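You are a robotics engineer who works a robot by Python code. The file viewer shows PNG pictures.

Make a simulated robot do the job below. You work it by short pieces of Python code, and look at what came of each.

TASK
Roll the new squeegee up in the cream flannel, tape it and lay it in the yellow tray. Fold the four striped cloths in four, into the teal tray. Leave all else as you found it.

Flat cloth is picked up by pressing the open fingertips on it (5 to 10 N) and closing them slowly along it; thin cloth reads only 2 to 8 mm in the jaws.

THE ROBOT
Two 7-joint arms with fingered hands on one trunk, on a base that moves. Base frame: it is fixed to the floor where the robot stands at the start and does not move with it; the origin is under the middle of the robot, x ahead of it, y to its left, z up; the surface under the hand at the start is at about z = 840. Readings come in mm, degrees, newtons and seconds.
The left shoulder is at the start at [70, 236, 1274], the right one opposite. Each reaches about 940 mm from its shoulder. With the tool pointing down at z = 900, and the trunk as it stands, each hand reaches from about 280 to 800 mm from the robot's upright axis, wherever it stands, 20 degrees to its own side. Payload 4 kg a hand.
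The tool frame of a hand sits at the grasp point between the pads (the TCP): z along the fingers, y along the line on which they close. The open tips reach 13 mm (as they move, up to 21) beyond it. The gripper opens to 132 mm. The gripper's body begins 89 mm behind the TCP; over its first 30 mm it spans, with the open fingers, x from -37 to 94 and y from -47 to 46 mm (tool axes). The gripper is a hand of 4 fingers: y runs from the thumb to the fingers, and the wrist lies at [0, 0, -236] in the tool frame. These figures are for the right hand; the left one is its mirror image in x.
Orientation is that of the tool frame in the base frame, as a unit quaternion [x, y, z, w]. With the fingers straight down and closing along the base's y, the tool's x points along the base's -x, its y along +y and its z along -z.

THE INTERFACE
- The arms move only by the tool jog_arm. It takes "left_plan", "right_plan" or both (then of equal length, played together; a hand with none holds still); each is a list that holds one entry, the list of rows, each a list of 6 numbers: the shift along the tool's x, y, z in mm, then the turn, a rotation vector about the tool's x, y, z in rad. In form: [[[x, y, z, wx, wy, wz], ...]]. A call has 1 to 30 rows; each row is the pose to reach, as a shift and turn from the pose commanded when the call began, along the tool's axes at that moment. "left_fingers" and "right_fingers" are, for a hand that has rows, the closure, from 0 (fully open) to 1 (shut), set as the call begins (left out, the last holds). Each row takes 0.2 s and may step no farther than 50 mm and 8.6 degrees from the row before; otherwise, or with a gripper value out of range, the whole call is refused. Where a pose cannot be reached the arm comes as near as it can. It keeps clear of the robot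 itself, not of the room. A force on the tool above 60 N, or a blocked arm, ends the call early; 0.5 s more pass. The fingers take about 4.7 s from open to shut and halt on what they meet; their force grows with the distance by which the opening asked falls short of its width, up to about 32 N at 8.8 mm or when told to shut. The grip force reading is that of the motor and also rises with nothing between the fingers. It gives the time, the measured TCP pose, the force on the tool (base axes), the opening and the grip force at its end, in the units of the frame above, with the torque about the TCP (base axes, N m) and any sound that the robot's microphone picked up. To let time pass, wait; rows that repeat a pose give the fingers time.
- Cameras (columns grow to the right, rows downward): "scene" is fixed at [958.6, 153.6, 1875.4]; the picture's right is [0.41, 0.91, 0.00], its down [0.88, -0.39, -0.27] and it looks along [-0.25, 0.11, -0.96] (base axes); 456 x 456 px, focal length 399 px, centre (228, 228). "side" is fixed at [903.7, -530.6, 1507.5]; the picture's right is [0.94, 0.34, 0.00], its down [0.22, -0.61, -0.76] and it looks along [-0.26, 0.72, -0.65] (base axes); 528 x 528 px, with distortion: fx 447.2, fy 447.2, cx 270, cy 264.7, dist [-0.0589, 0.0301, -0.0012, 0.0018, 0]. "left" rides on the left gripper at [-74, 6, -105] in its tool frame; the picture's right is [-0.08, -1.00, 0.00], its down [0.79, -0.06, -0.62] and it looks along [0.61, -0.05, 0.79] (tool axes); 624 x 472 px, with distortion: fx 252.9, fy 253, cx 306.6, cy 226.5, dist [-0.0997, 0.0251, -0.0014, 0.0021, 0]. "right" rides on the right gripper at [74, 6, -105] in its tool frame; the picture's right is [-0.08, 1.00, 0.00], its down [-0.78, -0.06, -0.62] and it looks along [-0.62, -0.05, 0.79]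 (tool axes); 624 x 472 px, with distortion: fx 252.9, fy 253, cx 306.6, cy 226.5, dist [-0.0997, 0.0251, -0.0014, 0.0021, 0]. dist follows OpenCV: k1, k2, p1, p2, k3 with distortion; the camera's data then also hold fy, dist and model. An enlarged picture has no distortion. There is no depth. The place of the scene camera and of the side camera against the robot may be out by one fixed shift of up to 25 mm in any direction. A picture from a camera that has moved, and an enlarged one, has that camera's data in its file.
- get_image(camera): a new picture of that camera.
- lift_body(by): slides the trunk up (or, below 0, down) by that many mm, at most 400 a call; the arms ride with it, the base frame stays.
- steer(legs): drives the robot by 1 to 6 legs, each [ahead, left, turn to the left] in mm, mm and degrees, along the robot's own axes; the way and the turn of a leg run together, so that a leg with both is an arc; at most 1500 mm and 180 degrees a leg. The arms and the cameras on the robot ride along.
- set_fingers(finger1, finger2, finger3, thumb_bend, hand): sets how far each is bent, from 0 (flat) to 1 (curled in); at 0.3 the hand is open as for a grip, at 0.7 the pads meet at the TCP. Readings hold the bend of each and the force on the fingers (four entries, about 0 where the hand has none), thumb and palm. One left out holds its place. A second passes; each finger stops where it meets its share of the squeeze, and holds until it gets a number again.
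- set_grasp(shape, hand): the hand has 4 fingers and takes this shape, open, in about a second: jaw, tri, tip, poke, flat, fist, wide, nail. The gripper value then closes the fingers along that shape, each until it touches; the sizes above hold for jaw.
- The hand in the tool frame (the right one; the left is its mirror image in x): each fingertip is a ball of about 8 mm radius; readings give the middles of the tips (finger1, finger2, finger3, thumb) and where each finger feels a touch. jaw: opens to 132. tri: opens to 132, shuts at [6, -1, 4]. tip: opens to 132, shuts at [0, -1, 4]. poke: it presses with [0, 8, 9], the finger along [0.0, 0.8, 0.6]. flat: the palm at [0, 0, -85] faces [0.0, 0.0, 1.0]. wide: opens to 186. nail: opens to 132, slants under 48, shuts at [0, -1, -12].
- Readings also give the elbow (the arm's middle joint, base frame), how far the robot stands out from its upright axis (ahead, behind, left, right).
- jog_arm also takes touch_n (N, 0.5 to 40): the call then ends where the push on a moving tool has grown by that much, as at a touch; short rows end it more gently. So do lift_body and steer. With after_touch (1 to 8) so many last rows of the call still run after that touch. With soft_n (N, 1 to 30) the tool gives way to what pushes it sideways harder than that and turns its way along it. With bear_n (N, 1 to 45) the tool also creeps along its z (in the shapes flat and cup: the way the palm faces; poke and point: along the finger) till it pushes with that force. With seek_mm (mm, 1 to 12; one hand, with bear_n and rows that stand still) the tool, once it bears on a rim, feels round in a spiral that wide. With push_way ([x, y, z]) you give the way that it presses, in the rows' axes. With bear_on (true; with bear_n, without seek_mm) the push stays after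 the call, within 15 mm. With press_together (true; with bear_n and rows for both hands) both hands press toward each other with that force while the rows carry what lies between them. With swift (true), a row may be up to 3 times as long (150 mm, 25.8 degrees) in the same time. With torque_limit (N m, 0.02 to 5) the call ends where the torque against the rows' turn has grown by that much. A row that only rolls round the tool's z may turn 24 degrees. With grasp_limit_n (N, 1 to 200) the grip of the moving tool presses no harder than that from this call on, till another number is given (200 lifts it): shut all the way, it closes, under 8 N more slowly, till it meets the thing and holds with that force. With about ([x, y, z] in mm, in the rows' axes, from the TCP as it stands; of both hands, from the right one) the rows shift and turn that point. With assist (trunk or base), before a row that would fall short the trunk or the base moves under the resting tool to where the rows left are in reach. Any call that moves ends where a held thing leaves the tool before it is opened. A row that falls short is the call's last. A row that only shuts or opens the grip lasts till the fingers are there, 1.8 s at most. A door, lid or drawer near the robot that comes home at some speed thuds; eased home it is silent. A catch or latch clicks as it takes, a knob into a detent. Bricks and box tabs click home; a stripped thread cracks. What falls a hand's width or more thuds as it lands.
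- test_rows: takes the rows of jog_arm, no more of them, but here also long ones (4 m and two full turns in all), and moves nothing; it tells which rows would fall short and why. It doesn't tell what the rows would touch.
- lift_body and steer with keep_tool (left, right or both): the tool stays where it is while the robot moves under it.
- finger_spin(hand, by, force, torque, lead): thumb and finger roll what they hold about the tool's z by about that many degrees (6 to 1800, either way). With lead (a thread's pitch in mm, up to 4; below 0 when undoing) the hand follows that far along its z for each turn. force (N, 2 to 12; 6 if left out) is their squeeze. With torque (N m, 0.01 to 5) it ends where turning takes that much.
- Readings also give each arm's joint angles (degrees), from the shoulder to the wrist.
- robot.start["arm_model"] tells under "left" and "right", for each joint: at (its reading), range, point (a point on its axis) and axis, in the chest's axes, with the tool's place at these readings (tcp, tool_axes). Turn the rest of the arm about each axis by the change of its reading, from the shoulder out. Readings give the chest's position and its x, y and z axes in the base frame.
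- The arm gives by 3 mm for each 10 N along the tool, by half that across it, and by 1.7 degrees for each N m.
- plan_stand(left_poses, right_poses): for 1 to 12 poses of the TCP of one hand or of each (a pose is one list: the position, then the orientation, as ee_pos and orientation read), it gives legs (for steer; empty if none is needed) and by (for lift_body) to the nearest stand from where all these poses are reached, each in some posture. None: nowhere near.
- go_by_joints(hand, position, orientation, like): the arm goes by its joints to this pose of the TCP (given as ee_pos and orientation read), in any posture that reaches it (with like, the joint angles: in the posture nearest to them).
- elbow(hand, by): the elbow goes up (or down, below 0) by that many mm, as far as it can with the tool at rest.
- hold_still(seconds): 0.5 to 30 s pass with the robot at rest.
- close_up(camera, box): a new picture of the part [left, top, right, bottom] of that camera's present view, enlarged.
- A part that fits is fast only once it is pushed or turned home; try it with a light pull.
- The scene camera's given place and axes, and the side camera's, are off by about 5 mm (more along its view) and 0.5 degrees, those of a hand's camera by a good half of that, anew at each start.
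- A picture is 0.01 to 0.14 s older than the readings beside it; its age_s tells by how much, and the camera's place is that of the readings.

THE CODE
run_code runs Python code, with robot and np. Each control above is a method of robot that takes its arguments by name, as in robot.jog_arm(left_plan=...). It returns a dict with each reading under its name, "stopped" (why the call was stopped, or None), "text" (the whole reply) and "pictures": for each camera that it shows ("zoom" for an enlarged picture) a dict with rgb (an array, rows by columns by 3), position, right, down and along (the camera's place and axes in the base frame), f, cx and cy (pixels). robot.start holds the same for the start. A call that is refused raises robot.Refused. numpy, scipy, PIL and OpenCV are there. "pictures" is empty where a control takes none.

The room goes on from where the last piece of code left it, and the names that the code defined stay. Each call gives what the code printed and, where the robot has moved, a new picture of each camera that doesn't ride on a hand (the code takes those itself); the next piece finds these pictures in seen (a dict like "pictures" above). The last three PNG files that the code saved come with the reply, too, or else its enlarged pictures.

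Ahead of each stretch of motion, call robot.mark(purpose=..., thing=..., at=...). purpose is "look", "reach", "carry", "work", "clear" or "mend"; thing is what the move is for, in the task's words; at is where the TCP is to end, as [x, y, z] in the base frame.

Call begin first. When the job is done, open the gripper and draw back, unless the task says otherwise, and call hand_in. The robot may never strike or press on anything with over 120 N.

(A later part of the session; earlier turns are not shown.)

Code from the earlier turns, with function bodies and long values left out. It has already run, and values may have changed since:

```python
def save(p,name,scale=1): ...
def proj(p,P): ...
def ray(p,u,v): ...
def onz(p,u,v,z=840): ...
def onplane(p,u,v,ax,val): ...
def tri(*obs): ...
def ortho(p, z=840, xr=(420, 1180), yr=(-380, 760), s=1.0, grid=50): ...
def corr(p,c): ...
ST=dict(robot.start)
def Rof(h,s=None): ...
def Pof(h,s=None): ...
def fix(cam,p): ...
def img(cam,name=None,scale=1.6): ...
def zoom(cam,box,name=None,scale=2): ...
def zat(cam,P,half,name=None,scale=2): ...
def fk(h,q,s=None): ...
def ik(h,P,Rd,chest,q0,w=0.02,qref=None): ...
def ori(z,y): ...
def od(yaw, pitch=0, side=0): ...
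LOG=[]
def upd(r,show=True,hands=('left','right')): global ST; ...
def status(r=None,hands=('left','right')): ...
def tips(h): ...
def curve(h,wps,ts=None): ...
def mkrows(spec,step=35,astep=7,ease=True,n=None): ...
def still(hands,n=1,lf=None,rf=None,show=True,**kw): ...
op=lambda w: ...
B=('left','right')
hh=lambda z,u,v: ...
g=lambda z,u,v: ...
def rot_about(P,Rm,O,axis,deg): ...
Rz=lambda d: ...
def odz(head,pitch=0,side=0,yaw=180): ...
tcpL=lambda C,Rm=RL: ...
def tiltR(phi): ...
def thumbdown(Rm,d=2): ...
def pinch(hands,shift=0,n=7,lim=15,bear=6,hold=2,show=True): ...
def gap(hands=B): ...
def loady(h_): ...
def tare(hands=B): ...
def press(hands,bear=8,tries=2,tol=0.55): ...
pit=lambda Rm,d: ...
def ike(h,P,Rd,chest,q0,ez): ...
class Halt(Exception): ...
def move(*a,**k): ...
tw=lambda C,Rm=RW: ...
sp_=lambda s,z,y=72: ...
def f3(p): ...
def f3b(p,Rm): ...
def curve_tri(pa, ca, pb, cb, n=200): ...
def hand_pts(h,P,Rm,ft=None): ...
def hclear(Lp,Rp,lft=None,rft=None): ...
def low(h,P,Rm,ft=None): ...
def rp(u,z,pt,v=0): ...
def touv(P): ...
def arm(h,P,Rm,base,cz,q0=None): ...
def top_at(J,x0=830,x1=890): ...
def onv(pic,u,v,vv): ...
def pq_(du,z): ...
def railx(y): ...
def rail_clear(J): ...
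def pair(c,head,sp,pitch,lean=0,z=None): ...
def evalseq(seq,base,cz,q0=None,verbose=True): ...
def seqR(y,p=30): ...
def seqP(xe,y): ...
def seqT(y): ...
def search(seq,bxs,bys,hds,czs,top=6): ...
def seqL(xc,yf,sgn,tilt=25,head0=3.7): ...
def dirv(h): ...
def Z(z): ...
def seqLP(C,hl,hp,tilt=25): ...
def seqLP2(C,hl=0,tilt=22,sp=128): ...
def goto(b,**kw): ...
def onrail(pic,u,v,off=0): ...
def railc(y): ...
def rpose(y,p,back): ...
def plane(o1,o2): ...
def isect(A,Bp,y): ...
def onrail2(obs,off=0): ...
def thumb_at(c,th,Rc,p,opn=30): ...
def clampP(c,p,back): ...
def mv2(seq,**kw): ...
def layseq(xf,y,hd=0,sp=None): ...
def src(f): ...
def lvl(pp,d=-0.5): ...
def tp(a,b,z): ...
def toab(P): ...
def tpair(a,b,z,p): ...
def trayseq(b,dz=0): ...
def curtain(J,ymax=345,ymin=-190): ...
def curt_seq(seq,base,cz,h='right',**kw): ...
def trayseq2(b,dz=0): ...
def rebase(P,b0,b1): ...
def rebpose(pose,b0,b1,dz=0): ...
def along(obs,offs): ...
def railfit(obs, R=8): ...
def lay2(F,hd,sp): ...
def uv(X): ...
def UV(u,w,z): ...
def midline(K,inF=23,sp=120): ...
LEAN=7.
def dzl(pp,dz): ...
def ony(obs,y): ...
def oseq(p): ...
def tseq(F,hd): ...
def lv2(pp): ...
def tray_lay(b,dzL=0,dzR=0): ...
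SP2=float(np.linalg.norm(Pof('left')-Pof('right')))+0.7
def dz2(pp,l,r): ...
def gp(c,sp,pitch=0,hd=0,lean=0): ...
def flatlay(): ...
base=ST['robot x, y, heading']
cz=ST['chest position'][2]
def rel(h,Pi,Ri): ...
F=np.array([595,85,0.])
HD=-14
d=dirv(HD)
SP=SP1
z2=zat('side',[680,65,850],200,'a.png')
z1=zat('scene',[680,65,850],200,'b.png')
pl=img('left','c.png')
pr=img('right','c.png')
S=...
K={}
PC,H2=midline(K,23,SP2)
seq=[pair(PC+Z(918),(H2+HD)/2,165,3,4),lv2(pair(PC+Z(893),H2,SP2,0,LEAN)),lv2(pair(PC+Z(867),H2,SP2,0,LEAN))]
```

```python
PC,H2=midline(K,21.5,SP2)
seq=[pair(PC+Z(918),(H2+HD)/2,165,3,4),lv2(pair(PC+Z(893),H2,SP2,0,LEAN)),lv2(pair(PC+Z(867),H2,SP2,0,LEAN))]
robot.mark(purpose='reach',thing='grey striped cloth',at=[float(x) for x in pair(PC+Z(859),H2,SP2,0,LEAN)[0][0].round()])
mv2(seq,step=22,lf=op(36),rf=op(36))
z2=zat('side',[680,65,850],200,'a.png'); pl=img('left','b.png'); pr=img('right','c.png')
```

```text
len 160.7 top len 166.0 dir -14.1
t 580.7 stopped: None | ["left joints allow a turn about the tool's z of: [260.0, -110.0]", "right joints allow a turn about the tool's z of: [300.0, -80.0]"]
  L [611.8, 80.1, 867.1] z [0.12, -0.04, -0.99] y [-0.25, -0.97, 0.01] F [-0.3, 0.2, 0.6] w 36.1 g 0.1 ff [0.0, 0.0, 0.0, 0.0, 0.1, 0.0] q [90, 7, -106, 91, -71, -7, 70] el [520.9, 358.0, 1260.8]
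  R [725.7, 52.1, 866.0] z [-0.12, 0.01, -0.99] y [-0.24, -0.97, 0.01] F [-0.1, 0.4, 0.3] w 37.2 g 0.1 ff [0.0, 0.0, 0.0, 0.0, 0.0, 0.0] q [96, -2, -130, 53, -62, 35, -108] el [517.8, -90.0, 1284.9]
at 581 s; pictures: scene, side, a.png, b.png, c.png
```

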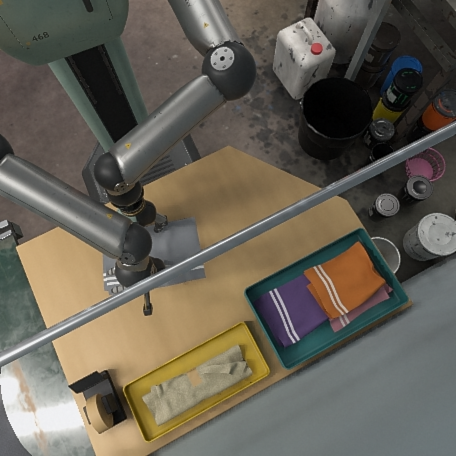

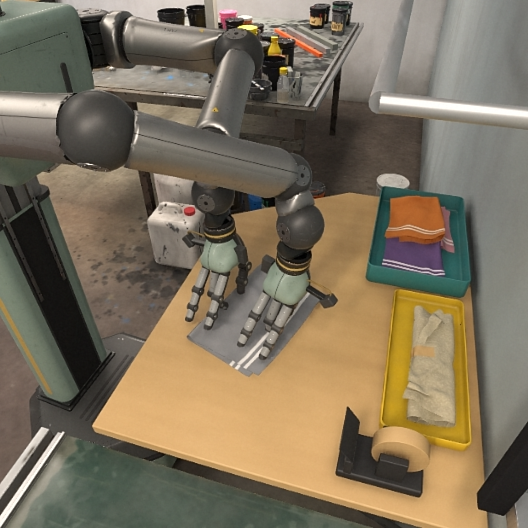

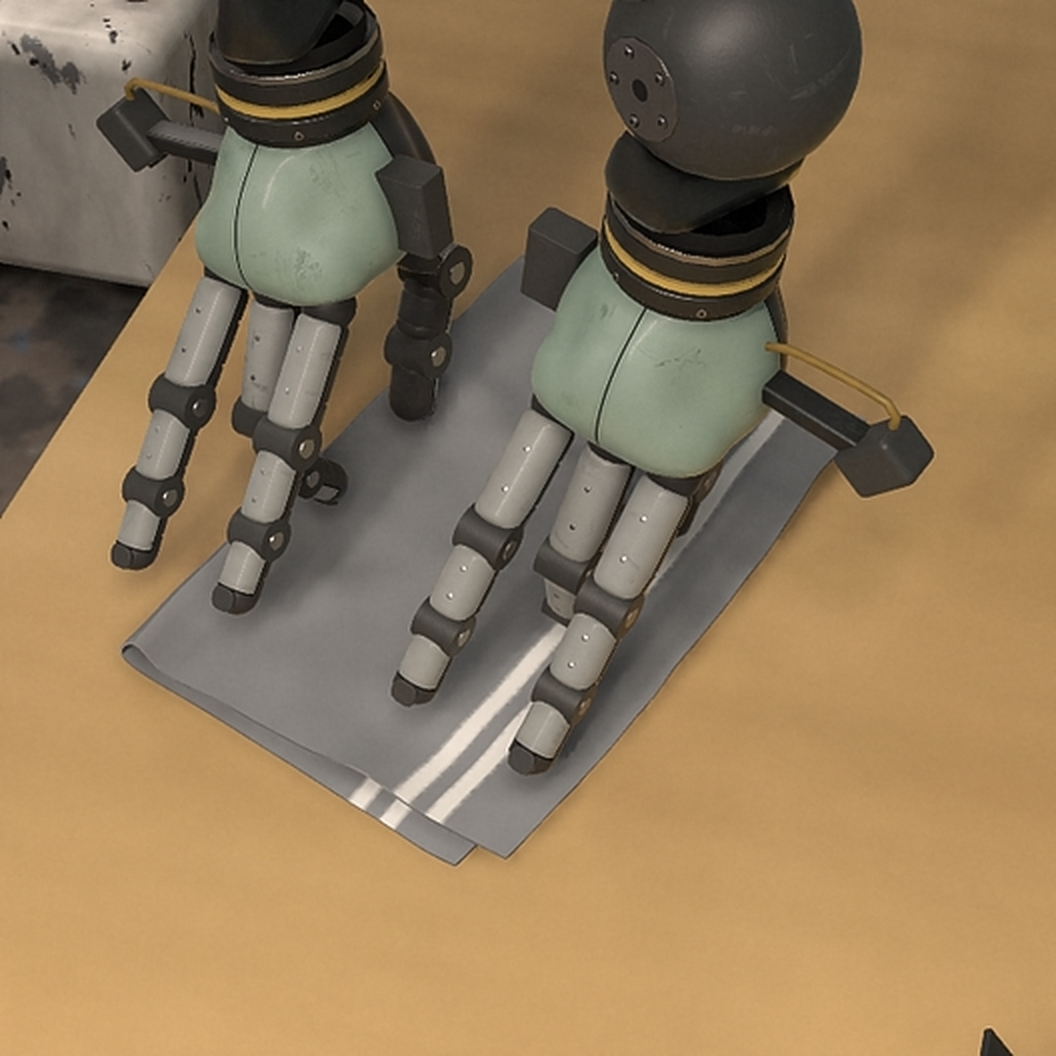

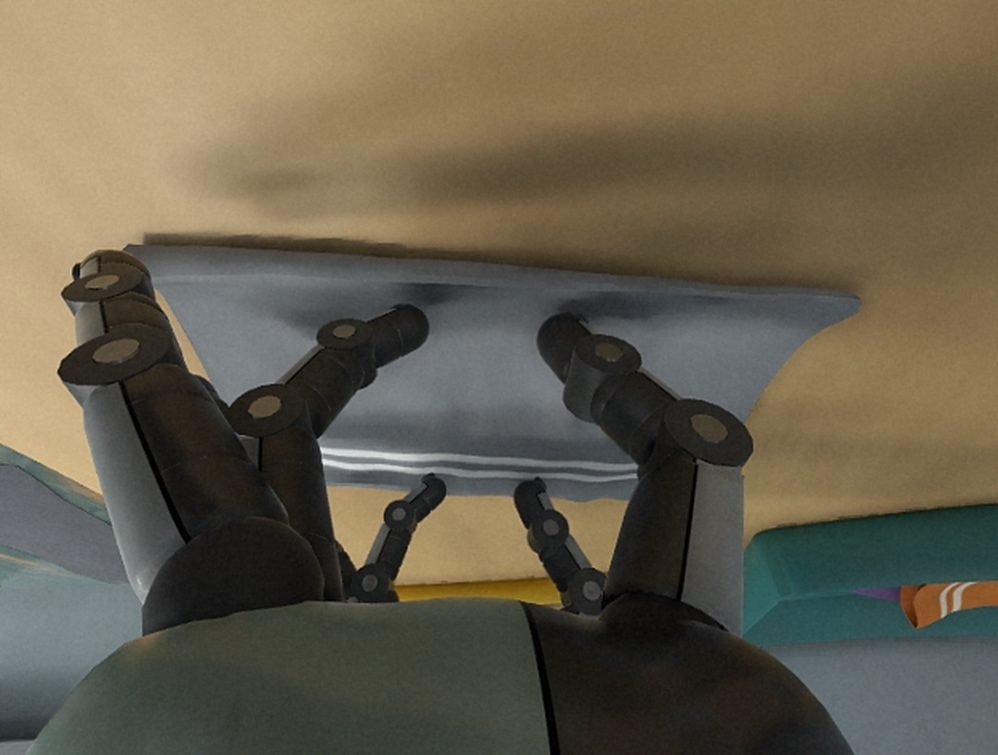

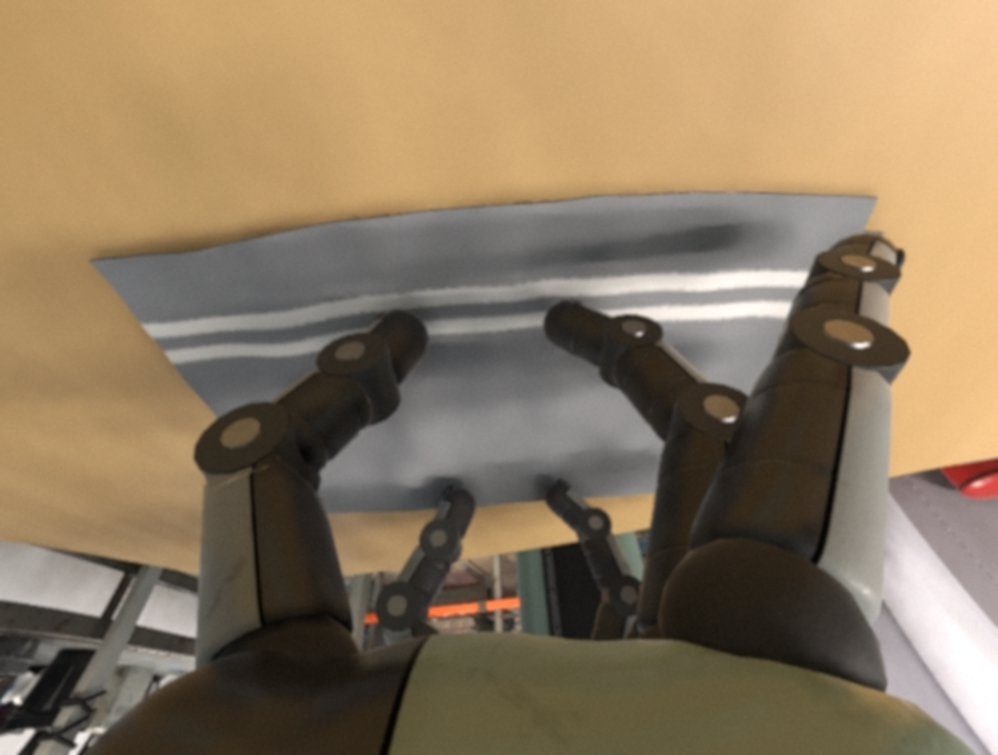

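```python
def offs(P,h): q=P-Pof(h); return (round(float(q@dirv(H2)),1),round(float(q@dirv(H2-90)),1))
print('R: topL',offs(onz(*g(pr,91,261),845),'right'),'topR',offs(onz(*g(pr,877,197),845),'right'),'edge',offs(onz(*g(pr,490,206),845),'right'))
print('L: foldL',offs(onz(*g(pl,861,301),855),'left'),'foldR',offs(onz(*g(pl,130,245),850),'left'),'edge',offs(onz(*g(pl,490,263),849),'left'))
```

```text
R: topL (129.4, 31.3) topR (-126.9, 30.8) edge (-4.9, 34.9)
L: foldL (128.5, -17.2) foldR (-121.8, -16.4) edge (-0.2, -16.0)
at 581 s; pictures: none, as the robot has not moved
```

```python
PC2=PC+dirv(H2)*1+dirv(H2-90)*1.5
tare(B)
mv2([lv2(pair(PC2+Z(859),H2,SP2,0,LEAN))],n=2,hold=1,show=False)
press(B,tol=0.75)
pinch(B,0,bear=8,hold=3)
z2=zat('side',[680,65,850],200,'a.png'); pl=img('left','b.png'); pr=img('right','c.png')
```

```text
left Fz 9.2 load y -6 of 26 z 856.9 balls [868.5 851.7 871.1 853.7]
right Fz 6.0 load y -26 of 23 z 856.9 balls [857.9 854.8 866.6 854.4]
left Fz 8.4 load y 2 of 26 z 857.2 balls [868.8 852.8 871.4 852.8]
right Fz 7.3 load y -17 of 21 z 857.6 balls [864.7 853.3 869.  854.5]
left Fz 9.2 load y 5 of 25 z 857.4 balls [869.  852.9 871.6 852.7]
right Fz 7.7 load y 2 of 21 z 857.1 balls [861.7 854.1 866.3 854.6]
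t 589.1 stopped: None | ["left joints allow a turn about the tool's z of: [260.0, -110.0]", "right joints allow a turn about the tool's z of: [300.0, -80.0]"]
  L [614.7, 81.4, 857.7] z [0.12, -0.04, -0.99] y [-0.25, -0.97, 0.01] F [0.1, 1.5, 8.6] w 0.0 g 15.0 ff [0.1, 0.0, 0.0, 0.0, 1.0, 0.0] q [89, 7, -107, 90, -70, -7, 69] el [520.9, 357.0, 1255.1]
  R [726.0, 52.9, 856.6] z [-0.12, 0.04, -0.99] y [-0.25, -0.97, -0.01] F [-0.4, 0.3, 8.2] w 11.8 g 15.0 ff [0.0, 0.0, 0.0, 0.0, 0.0, 0.0] q [94, 0, -127, 52, -63, 32, -110] el [518.9, -98.1, 1272.0]
left gap 16.8 [[0.3, 6.8, 4.8], [-0.6, -10.0, 4.9]] g 15.0
right gap 17.1 [[-0.2, 5.8, 0.9], [0.3, -11.3, 1.9]] g 15.0
at 589 s; pictures: scene, side, a.png, b.png, c.png
```

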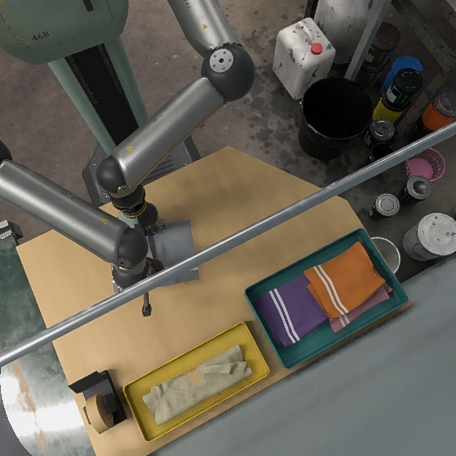

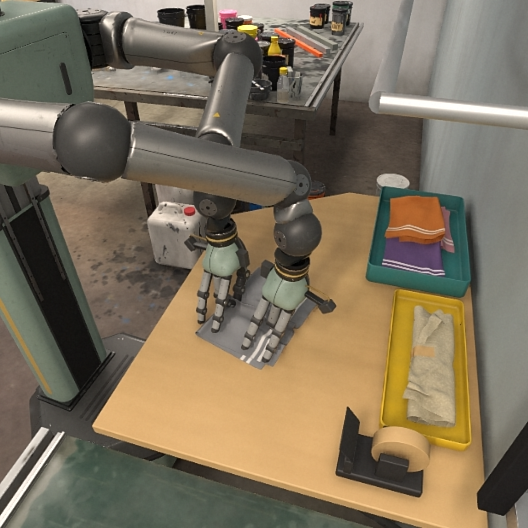

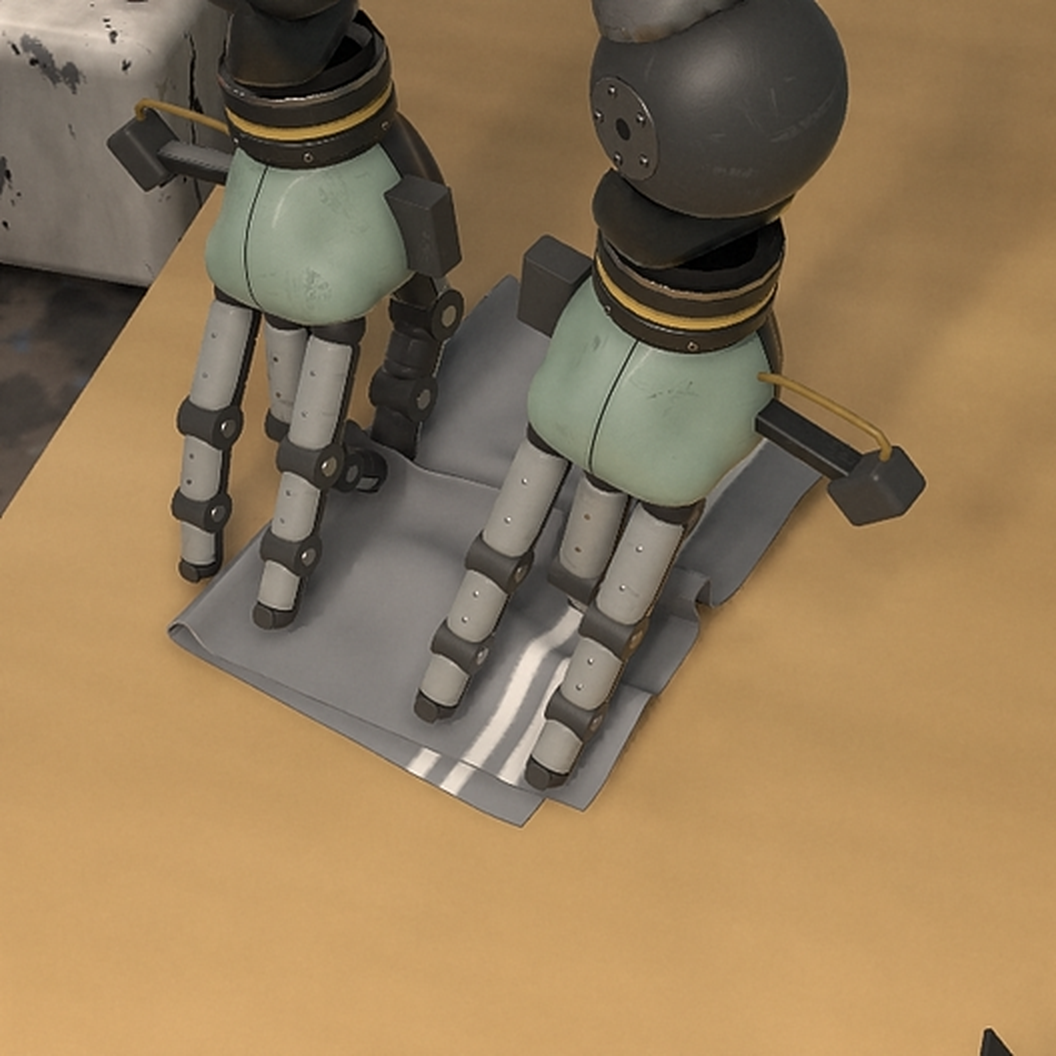

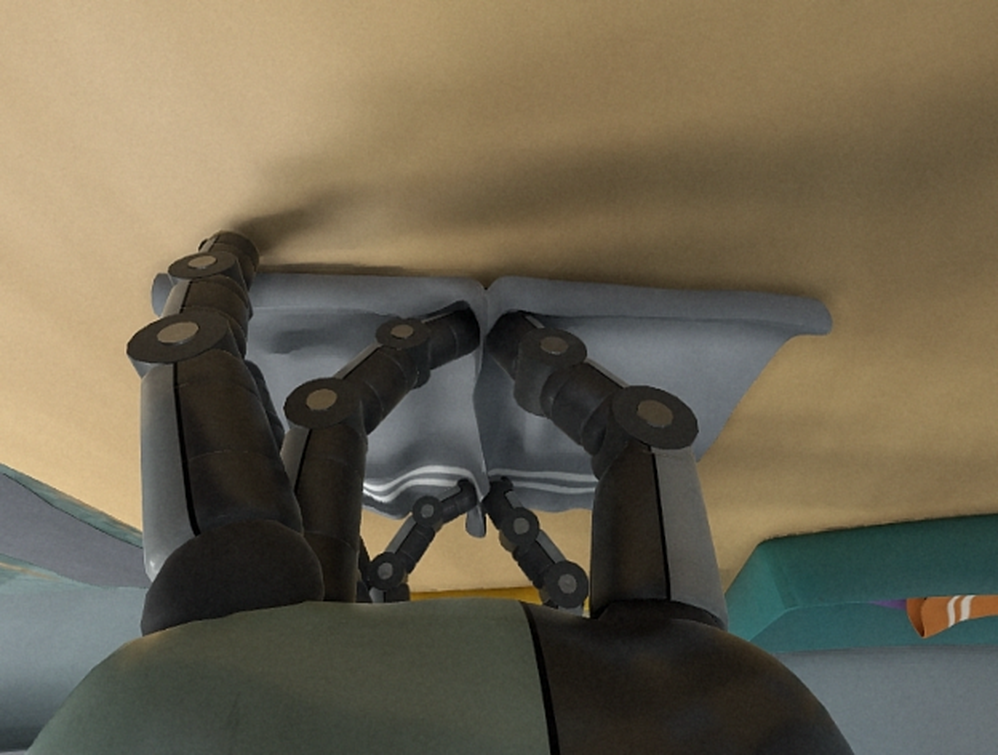

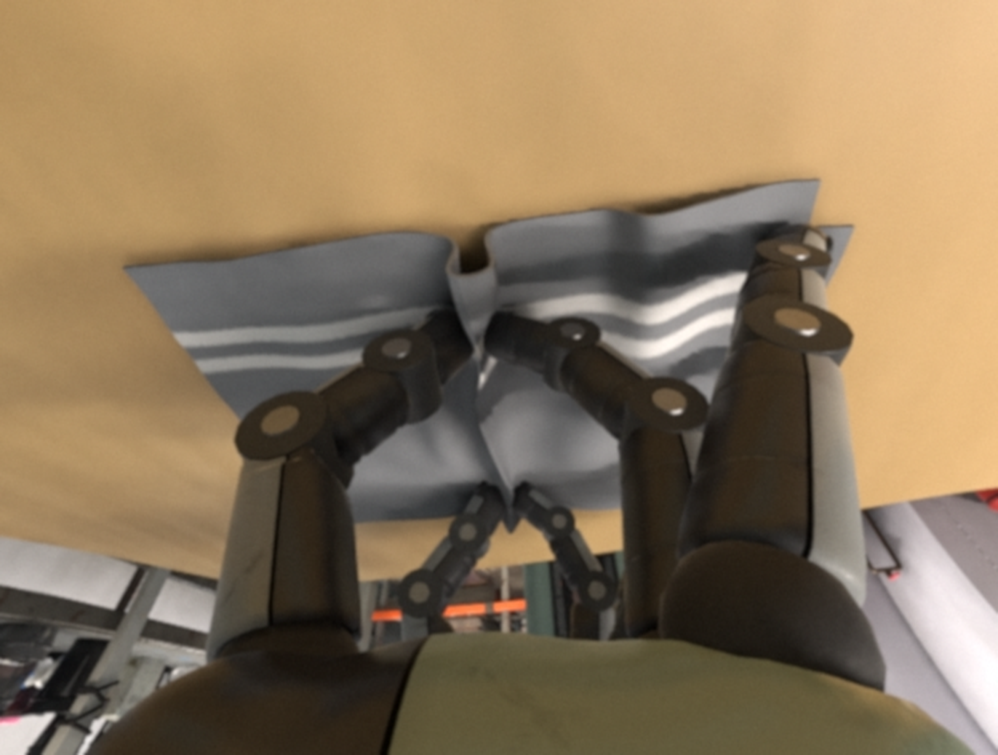

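```python
print(ST['right_fingertips'],ST['left_fingertips'])
c0=(Pof('left')+Pof('right'))/2*[1,1,0]; print(c0,np.linalg.norm((Pof('left')-Pof('right'))[:2]))
BT=(335,310,4); b0=-69
Bnow=ST['robot x, y, heading']
pre0=tuple(rebpose(p_,Bnow,BT) for p_ in tpair(-150,b0,1035,14)); print([p_[0].round() for p_ in pre0], [p_[0].round() for p_ in tpair(-150,b0,1035,14)])
robot.mark(purpose='work',thing='grey striped cloth',at=[float(x) for x in pair(c0+Z(975),H2-8,SP2,0,LEAN)[0][0].round()])
SP2=float(np.linalg.norm((Pof('left')-Pof('right'))[:2]))+1
mv2([pair(c0+Z(900),H2,SP2,0,LEAN),pair(c0+Z(975),H2-8,SP2,0,LEAN)],step=20)
z2=zat('side',[670,65,910],170,'a.png'); pl=img('left','b.png'); pr=img('right','c.png')
```

```text
[[23.1, 86.9, -0.7], [-0.2, 5.8, 0.9], [-22.6, 89.5, -0.3], [0.3, -11.3, 1.9]] [[-22.5, 78.0, 4.8], [0.3, 6.8, 4.8], [23.4, 86.7, 0.1], [-0.6, -10.0, 4.9]]
[670.4  67.2   0. ] 114.89099181397987
[array([ 578.,  175., 1035.]), array([ 576.,   57., 1035.])] [array([ 804.,  406., 1035.]), array([ 812.,  289., 1035.])]
t 591.9 stopped: None | ["left joints allow a turn about the tool's z of: [260.0, -110.0]", "right joints allow a turn about the tool's z of: [280.0, -90.0]"]
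  L [617.2, 87.9, 971.7] z [0.1, -0.04, -0.99] y [-0.37, -0.93, 0.0] F [-0.3, -0.2, 0.4] w 0.0 g 7.0 ff [0.0, 0.0, 0.0, 0.1, 0.0, 0.0] q [108, 8, -110, 97, -68, 9, 68] el [507.0, 365.1, 1366.1]
  R [723.7, 44.1, 970.8] z [-0.11, 0.05, -0.99] y [-0.37, -0.93, -0.01] F [-0.2, 0.3, 0.1] w 4.4 g 6.7 ff [0.1, 0.1, 0.1, 0.0, 0.1, 0.1] q [105, 5, -120, 61, -72, 34, -102] el [510.9, -130.0, 1344.0]
at 592 s; pictures: scene, side, a.png, b.png, c.png
```

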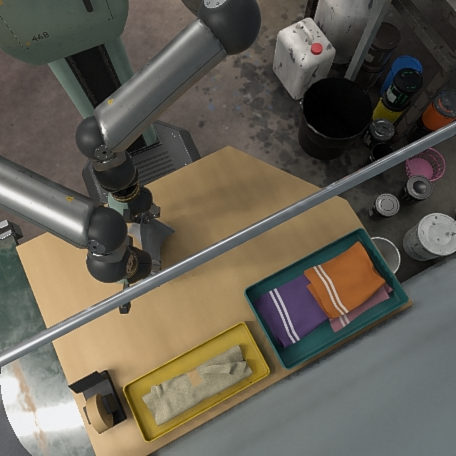

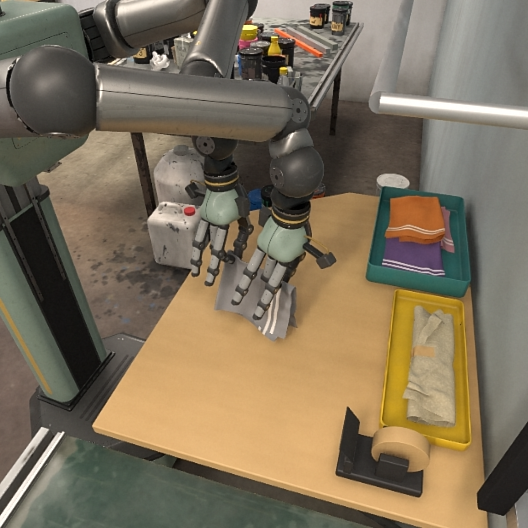

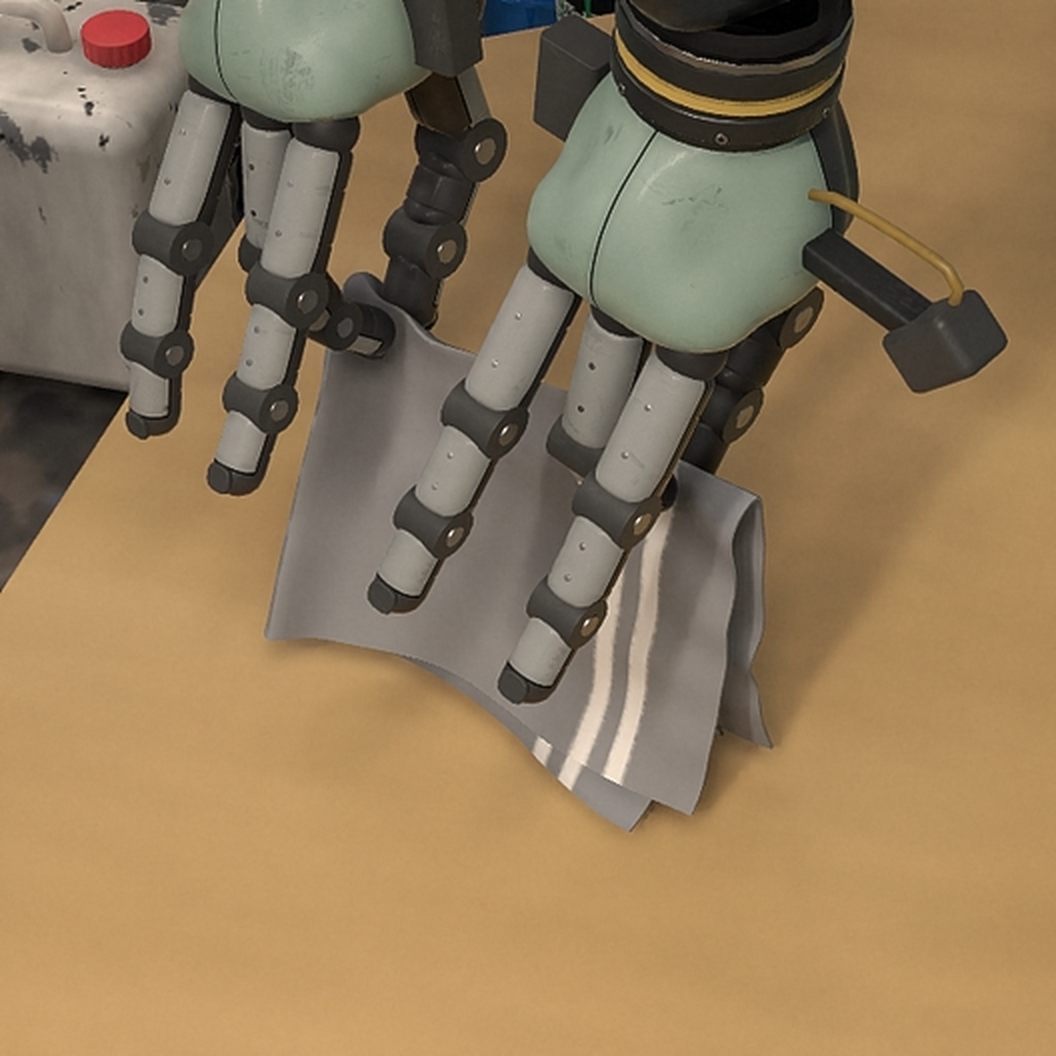

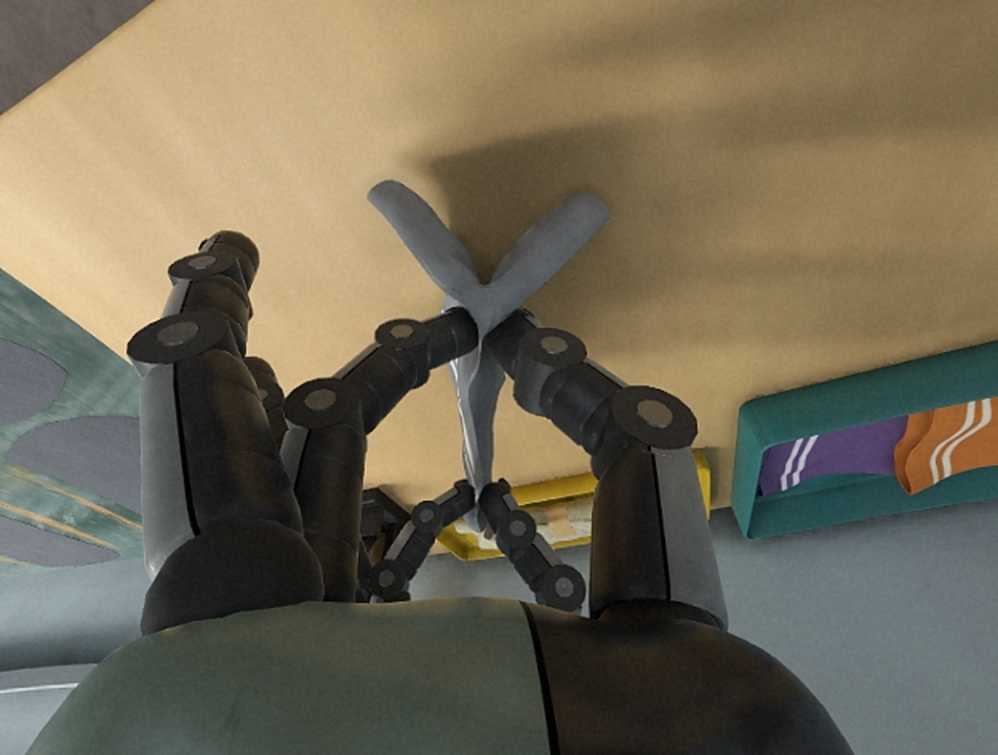

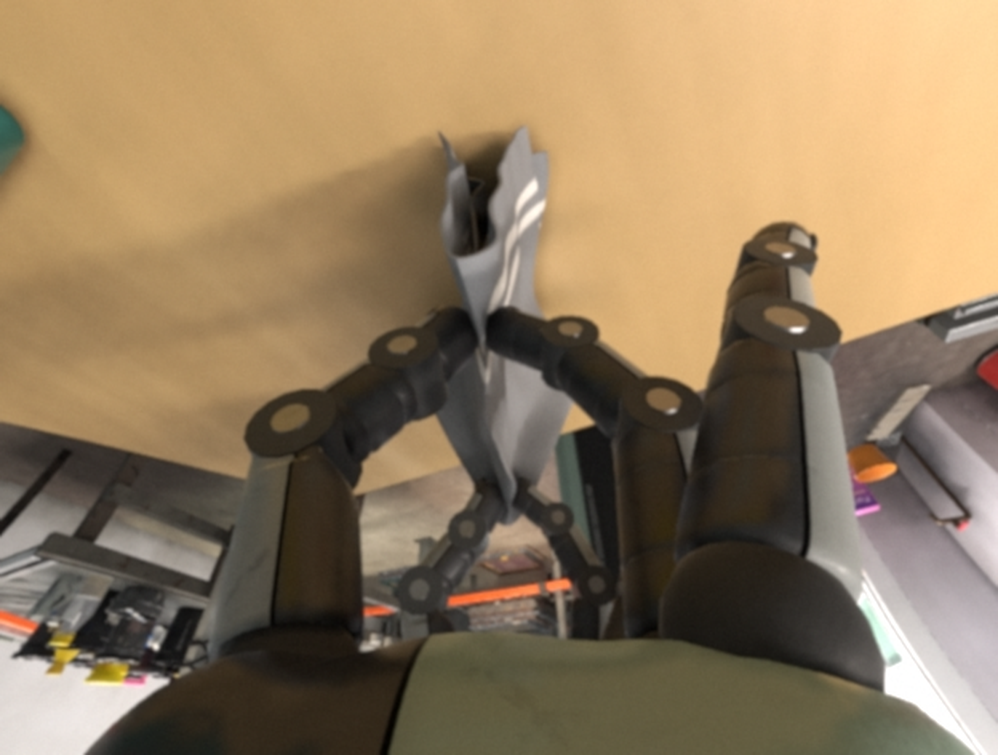

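```python
gap(B)
zr=zoom('right',[250,60,370,240],'a.png',1.5)
z2=zat('side',[735,40,900],80,'b.png')
z1=zat('scene',[690,65,900],110,'c.png')
print([(l['time'],l.get('left_finger_force'),l.get('right_finger_force'),round(l['left_ee_pos'][2])) for l in LOG if 'time' in l and 'left_ee_pos' in l and l.get('left_finger_force',0)>3 and l['time']>300][-60:])
```

```text
left gap 17.6 [[-0.6, 7.5, 6.3], [-0.6, -10.0, 4.9]] g 7.0
right gap 18.0 [[0.2, 5.7, 3.9], [-0.4, -12.2, 2.7]] g 6.7
[(305.7, 15.1, 15.4, 858), (306.4, 14.9, 14.8, 858), (308.2, 14.8, 14.8, 902), (312.7, 15.3, 14.5, 1120), (316.6, 15.1, 15.0, 1120), (320.0, 15.0, 15.6, 1121), (326.0, 15.4, 15.0, 927), (329.0, 14.8, 14.6, 1074), (333.4, 14.9, 14.8, 935), (336.6, 14.9, 15.6, 903), (338.6, 15.2, 14.5, 868), (380.2, 8.4, 8.0, 1405), (383.6, 15.0, 15.5, 1410), (390.6, 14.8, 15.0, 1340), (393.3, 15.2, 14.9, 1171), (398.7, 15.0, 15.5, 883), (418.9, 14.6, 14.9, 857), (424.0, 15.1, 14.7, 1030), (427.7, 15.1, 14.7, 1029), (431.5, 14.8, 15.4, 905), (433.9, 14.7, 14.9, 882), (455.8, 7.8, 8.2, 1403), (458.8, 15.3, 14.9, 1408), (463.7, 14.9, 14.2, 1340), (466.5, 14.9, 14.7, 1172), (471.7, 14.7, 15.3, 883), (484.7, 15.2, 14.7, 857), (488.9, 15.0, 15.2, 1032), (491.5, 15.0, 15.2, 1032), (498.3, 14.6, 14.9, 921), (500.1, 15.5, 15.1, 896), (522.7, 15.5, 14.8, 857), (526.9, 15.4, 15.4, 1212), (532.2, 14.9, 14.9, 1180), (536.9, 14.8, 14.9, 1013), (539.5, 14.7, 15.3, 1195), (543.8, 14.1, 15.1, 1195), (549.2, 15.1, 15.5, 1000), (552.2, 15.0, 14.9, 873), (565.4, 15.0, 14.9, 857), (568.7, 15.4, 14.8, 1071), (573.8, 15.2, 15.0, 883), (589.1, 15.0, 15.0, 858), (591.9, 7.0, 6.7, 972)]
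at 592 s; pictures: a.png, b.png, c.png
```

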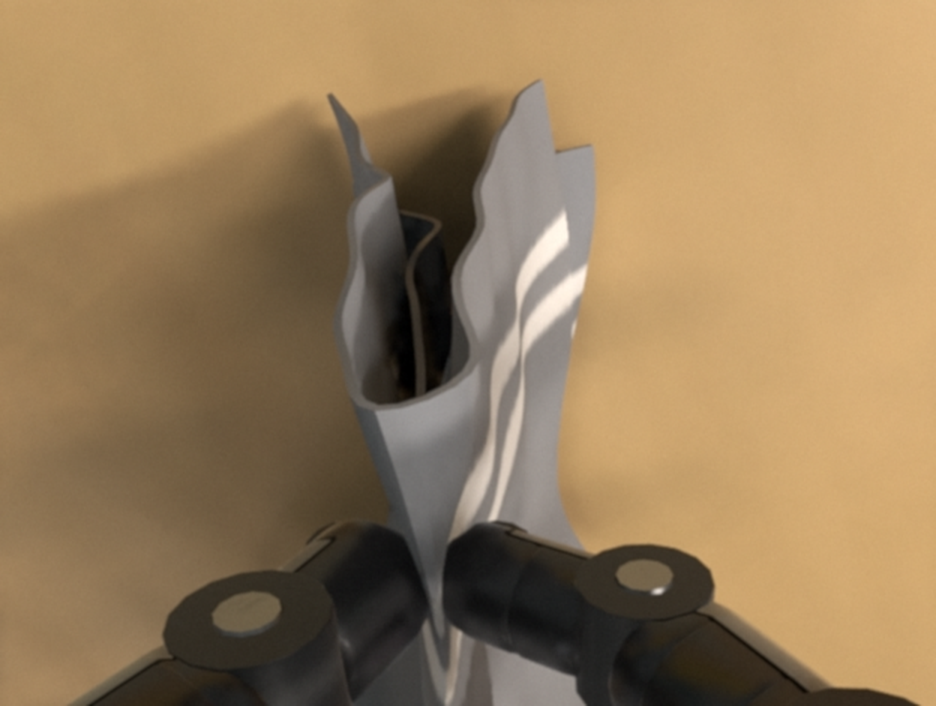

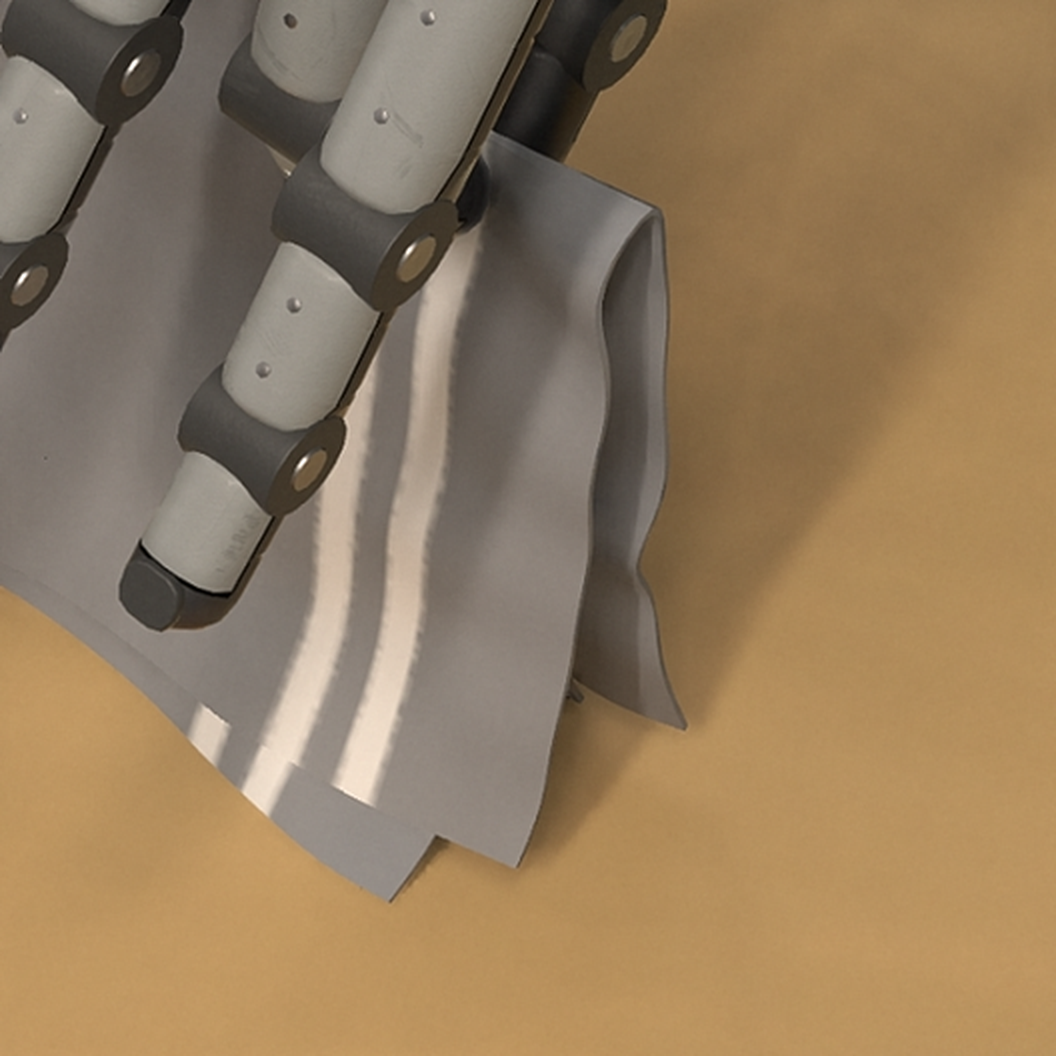

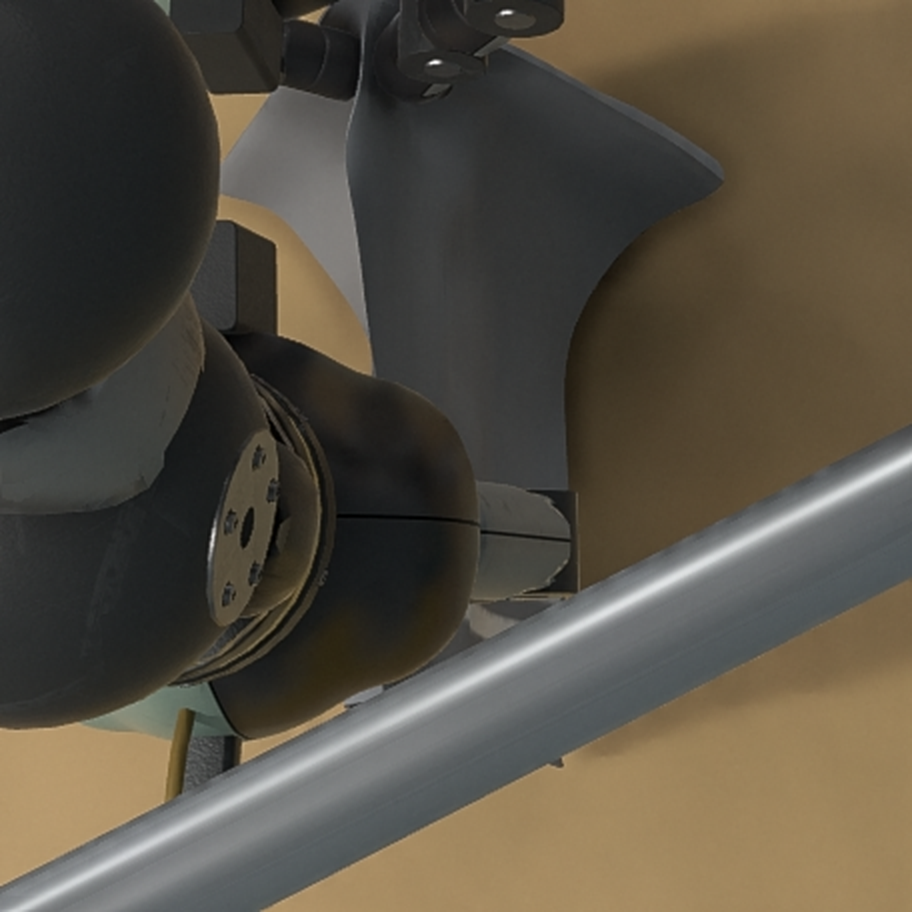

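```python
r=robot.hold_still(seconds=0.5); upd(r); gap(B); print(r['text'])
```

```text
t 592.9 stopped: None | []
  L [617.2, 87.9, 971.7] z [0.1, -0.04, -0.99] y [-0.37, -0.93, 0.0] F [-0.3, -0.4, 0.5] w 0.0 g 6.5 ff [0.0, 0.0, 0.1, 0.0, 0.0, 0.1] q [108, 8, -110, 97, -68, 9, 68] el [507.0, 365.1, 1366.1]
  R [723.6, 45.0, 971.4] z [-0.11, 0.05, -0.99] y [-0.37, -0.93, -0.01] F [-0.3, 0.4, 0.1] w 4.4 g 6.9 ff [0.0, 0.0, 0.0, 0.0, 0.0, 0.1] q [105, 5, -120, 61, -72, 34, -102] el [510.9, -129.0, 1345.0]
left gap 17.6 [[-0.6, 7.5, 6.3], [-0.6, -10.0, 4.9]] g 6.5
right gap 18.0 [[0.2, 5.7, 3.9], [-0.4, -12.2, 2.7]] g 6.9
time: 592.9
left_ee_pos: [617.2, 87.9, 971.7]
left_orientation: [0.98, -0.189, 0.055, 0.011]
left_contact_force: [-0.3, -0.4, 0.5]
left_mean force: [-0.26, -0.33, 0.41]
left_moment: [0.06, -0.03, 0.0]
left_gripper_width: 0.0
left_finger_force: 6.5
left_shape: tip
left_bend: [0.26, 0.7, 0.19, 0.7]
left_finger forces: [0.0, 0.0, 0.1, 0.0, 0.0, 0.1]
left_fingertips: [[-22.5, 78.0, 4.8], [-0.6, 7.5, 6.3], [22.7, 83.8, 2.3], [-0.6, -10.0, 4.9]]
left_joint angles: [107.8, 8.0, -109.8, 97.3, -68.0, 9.1, 67.8]
left_elbow: [507.0, 365.1, 1366.1]
right_ee_pos: [723.6, 45.0, 971.4]
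right_orientation: [0.98, -0.188, -0.06, -0.016]
right_contact_force: [-0.3, 0.4, 0.1]
right_mean force: [-0.28, 0.45, 0.12]
right_moment: [-0.07, -0.06, 0.0]
right_gripper_width: 4.4
right_finger_force: 6.9
right_shape: tip
right_bend: [0.18, 0.71, 0.15, 0.68]
right_finger forces: [0.0, 0.0, 0.0, 0.0, 0.0, 0.1]
right_fingertips: [[22.4, 84.2, 2.2], [0.2, 5.7, 3.9], [-22.6, 89.5, -0.3], [-0.4, -12.2, 2.7]]
right_joint angles: [105.1, 5.1, -120.4, 61.1, -72.4, 33.8, -102.5]
right_elbow: [510.9, -129.0, 1345.0]
trunk travel left (down, up): [-748.0, 192.0]
robot x, y, heading: [102.5, 112.8, -0.2]
stands out: [730.0, 290.0, 320.0, 320.0]
chest position: [107.2, 111.4, 1268.8]
chest axes: [[1.0, -0.0029, -0.0044], [0.0029, 1.0, 0.0001], [0.0044, -0.0002, 1.0]]
at 593 s; pictures: scene, side
```

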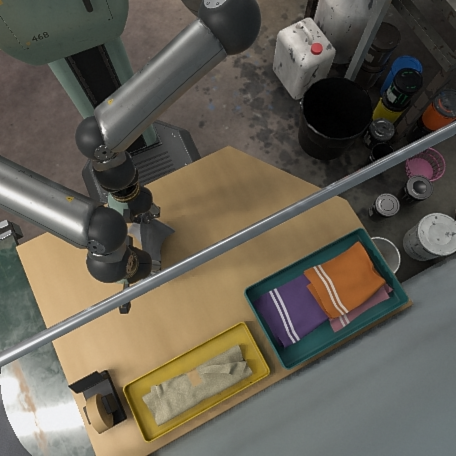

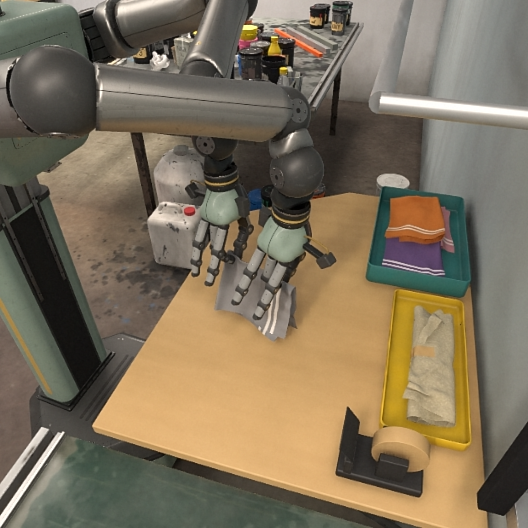

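```python
SP2=116.0
Bnow=ST['robot x, y, heading']
pre0=tuple(rebpose(p_,Bnow,BT) for p_ in tpair(-150,b0,1035,14))
cm=(c0+(pre0[0][0]+pre0[1][0])/2*[1,1,0])/2
seq=[pair(cm+[8,-6,1025],36,SP2,6,LEAN),pre0]
print(evalseq(seq,Bnow,ST['chest position'][2],{h:np.array(ST[h+'_joint angles'],float) for h in B}))
r=mv2(seq,step=25,astep=6,test=True)
assert 'every row is in reach' in r['text']
robot.mark(purpose='carry',thing='grey striped cloth',at=[float(x) for x in tpair(-150,b0,1035,14)[0][0].round()])
mv2(seq,step=25,astep=6)
gap(B)
if min(ST['left_finger_force'],ST['right_finger_force'])>4:
    goto(BT); gap(B)
z2=zat('side',[880,360,940],200,'a.png'); z1=zat('scene',[900,380,900],200,'b.png'); pr=img('right','c.png')
```

```text
0  l [117, 15, -111, 109, -67, 11, 39] e0/0 rail 253 el [483, 410, 1414] r [108, 24, -107, 91, -72, 20, -58] e0/0 rail 165 el [485, -236, 1366] arms 160
1  l [121, 27, -113, 123, -62, 4, 4] e0/0 rail 284 el [455, 477, 1427] r [110, 28, -100, 122, -74, 1, 4] e0/0 rail 295 el [473, -258, 1376] arms 160
9.9
rows 14 every row is in reach
left fingertips at the last pose, as now bent (base frame): [[503.0, 198.0, 1009.0], [571.0, 174.0, 1027.0], [495.0, 152.0, 1015.0], [588.0, 174.0, 1033.0]]
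right fingertips at the last pose, as now bent (base frame): [[496.0, 37.0, 1010.0], [572.0, 59.0, 1029.0], [490.0, 83.0, 1017.0], [589.0, 59.0, 1035.0]]
t 596.4 stopped: None | ["left joints allow a turn about the tool's z of: [180.0, -170.0]", "right joints allow a turn about the tool's z of: [160.0, -180.0]"]
  L [577.4, 174.8, 1035.5] z [0.24, -0.12, -0.96] y [-0.97, 0.01, -0.24] F [-0.2, 0.0, 0.4] w 0.0 g 6.9 ff [0.0, 0.0, 0.1, 0.0, 0.1, 0.0] q [122, 27, -113, 124, -62, 4, 5] el [452.9, 478.1, 1429.0]
  R [575.8, 58.2, 1035.0] z [0.24, 0.12, -0.96] y [-0.97, 0.02, -0.24] F [0.2, 0.6, 0.0] w 4.0 g 6.9 ff [0.1, 0.0, 0.0, 0.0, 0.1, 0.0] q [115, 27, -105, 123, -69, 2, 6] el [467.0, -252.9, 1401.2]
left gap 17.6 [[-0.6, 7.5, 6.3], [-0.6, -10.0, 4.9]] g 6.9
right gap 17.5 [[0.2, 5.7, 3.9], [-0.2, -11.8, 2.8]] g 6.9
t 599.2 stopped: None | []
  L [806.5, 398.2, 1034.9] z [0.25, -0.11, -0.96] y [-0.97, -0.05, -0.24] F [-0.5, 0.0, 0.9] w 0.0 g 6.6 ff [0.0, 0.1, 0.0, 0.0, 0.0, 0.0] q [122, 27, -113, 124, -62, 4, 5] el [663.2, 693.1, 1428.8]
  R [812.6, 282.0, 1034.6] z [0.23, 0.13, -0.96] y [-0.97, -0.05, -0.24] F [-0.3, 0.5, 0.3] w 4.0 g 6.8 ff [0.0, 0.1, 0.0, 0.0, 0.0, 0.1] q [115, 27, -105, 123, -69, 2, 6] el [723.9, -36.2, 1400.2]
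base [333.6, 305.1, 3.4] [340.3, 304.9, 1269.4]
left gap 17.6 [[-0.6, 7.5, 6.3], [-0.6, -10.0, 4.9]] g 6.6
right gap 17.5 [[0.2, 5.7, 3.9], [-0.2, -11.8, 2.8]] g 6.8
at 601 s; pictures: scene, side, a.png, b.png, c.png
```

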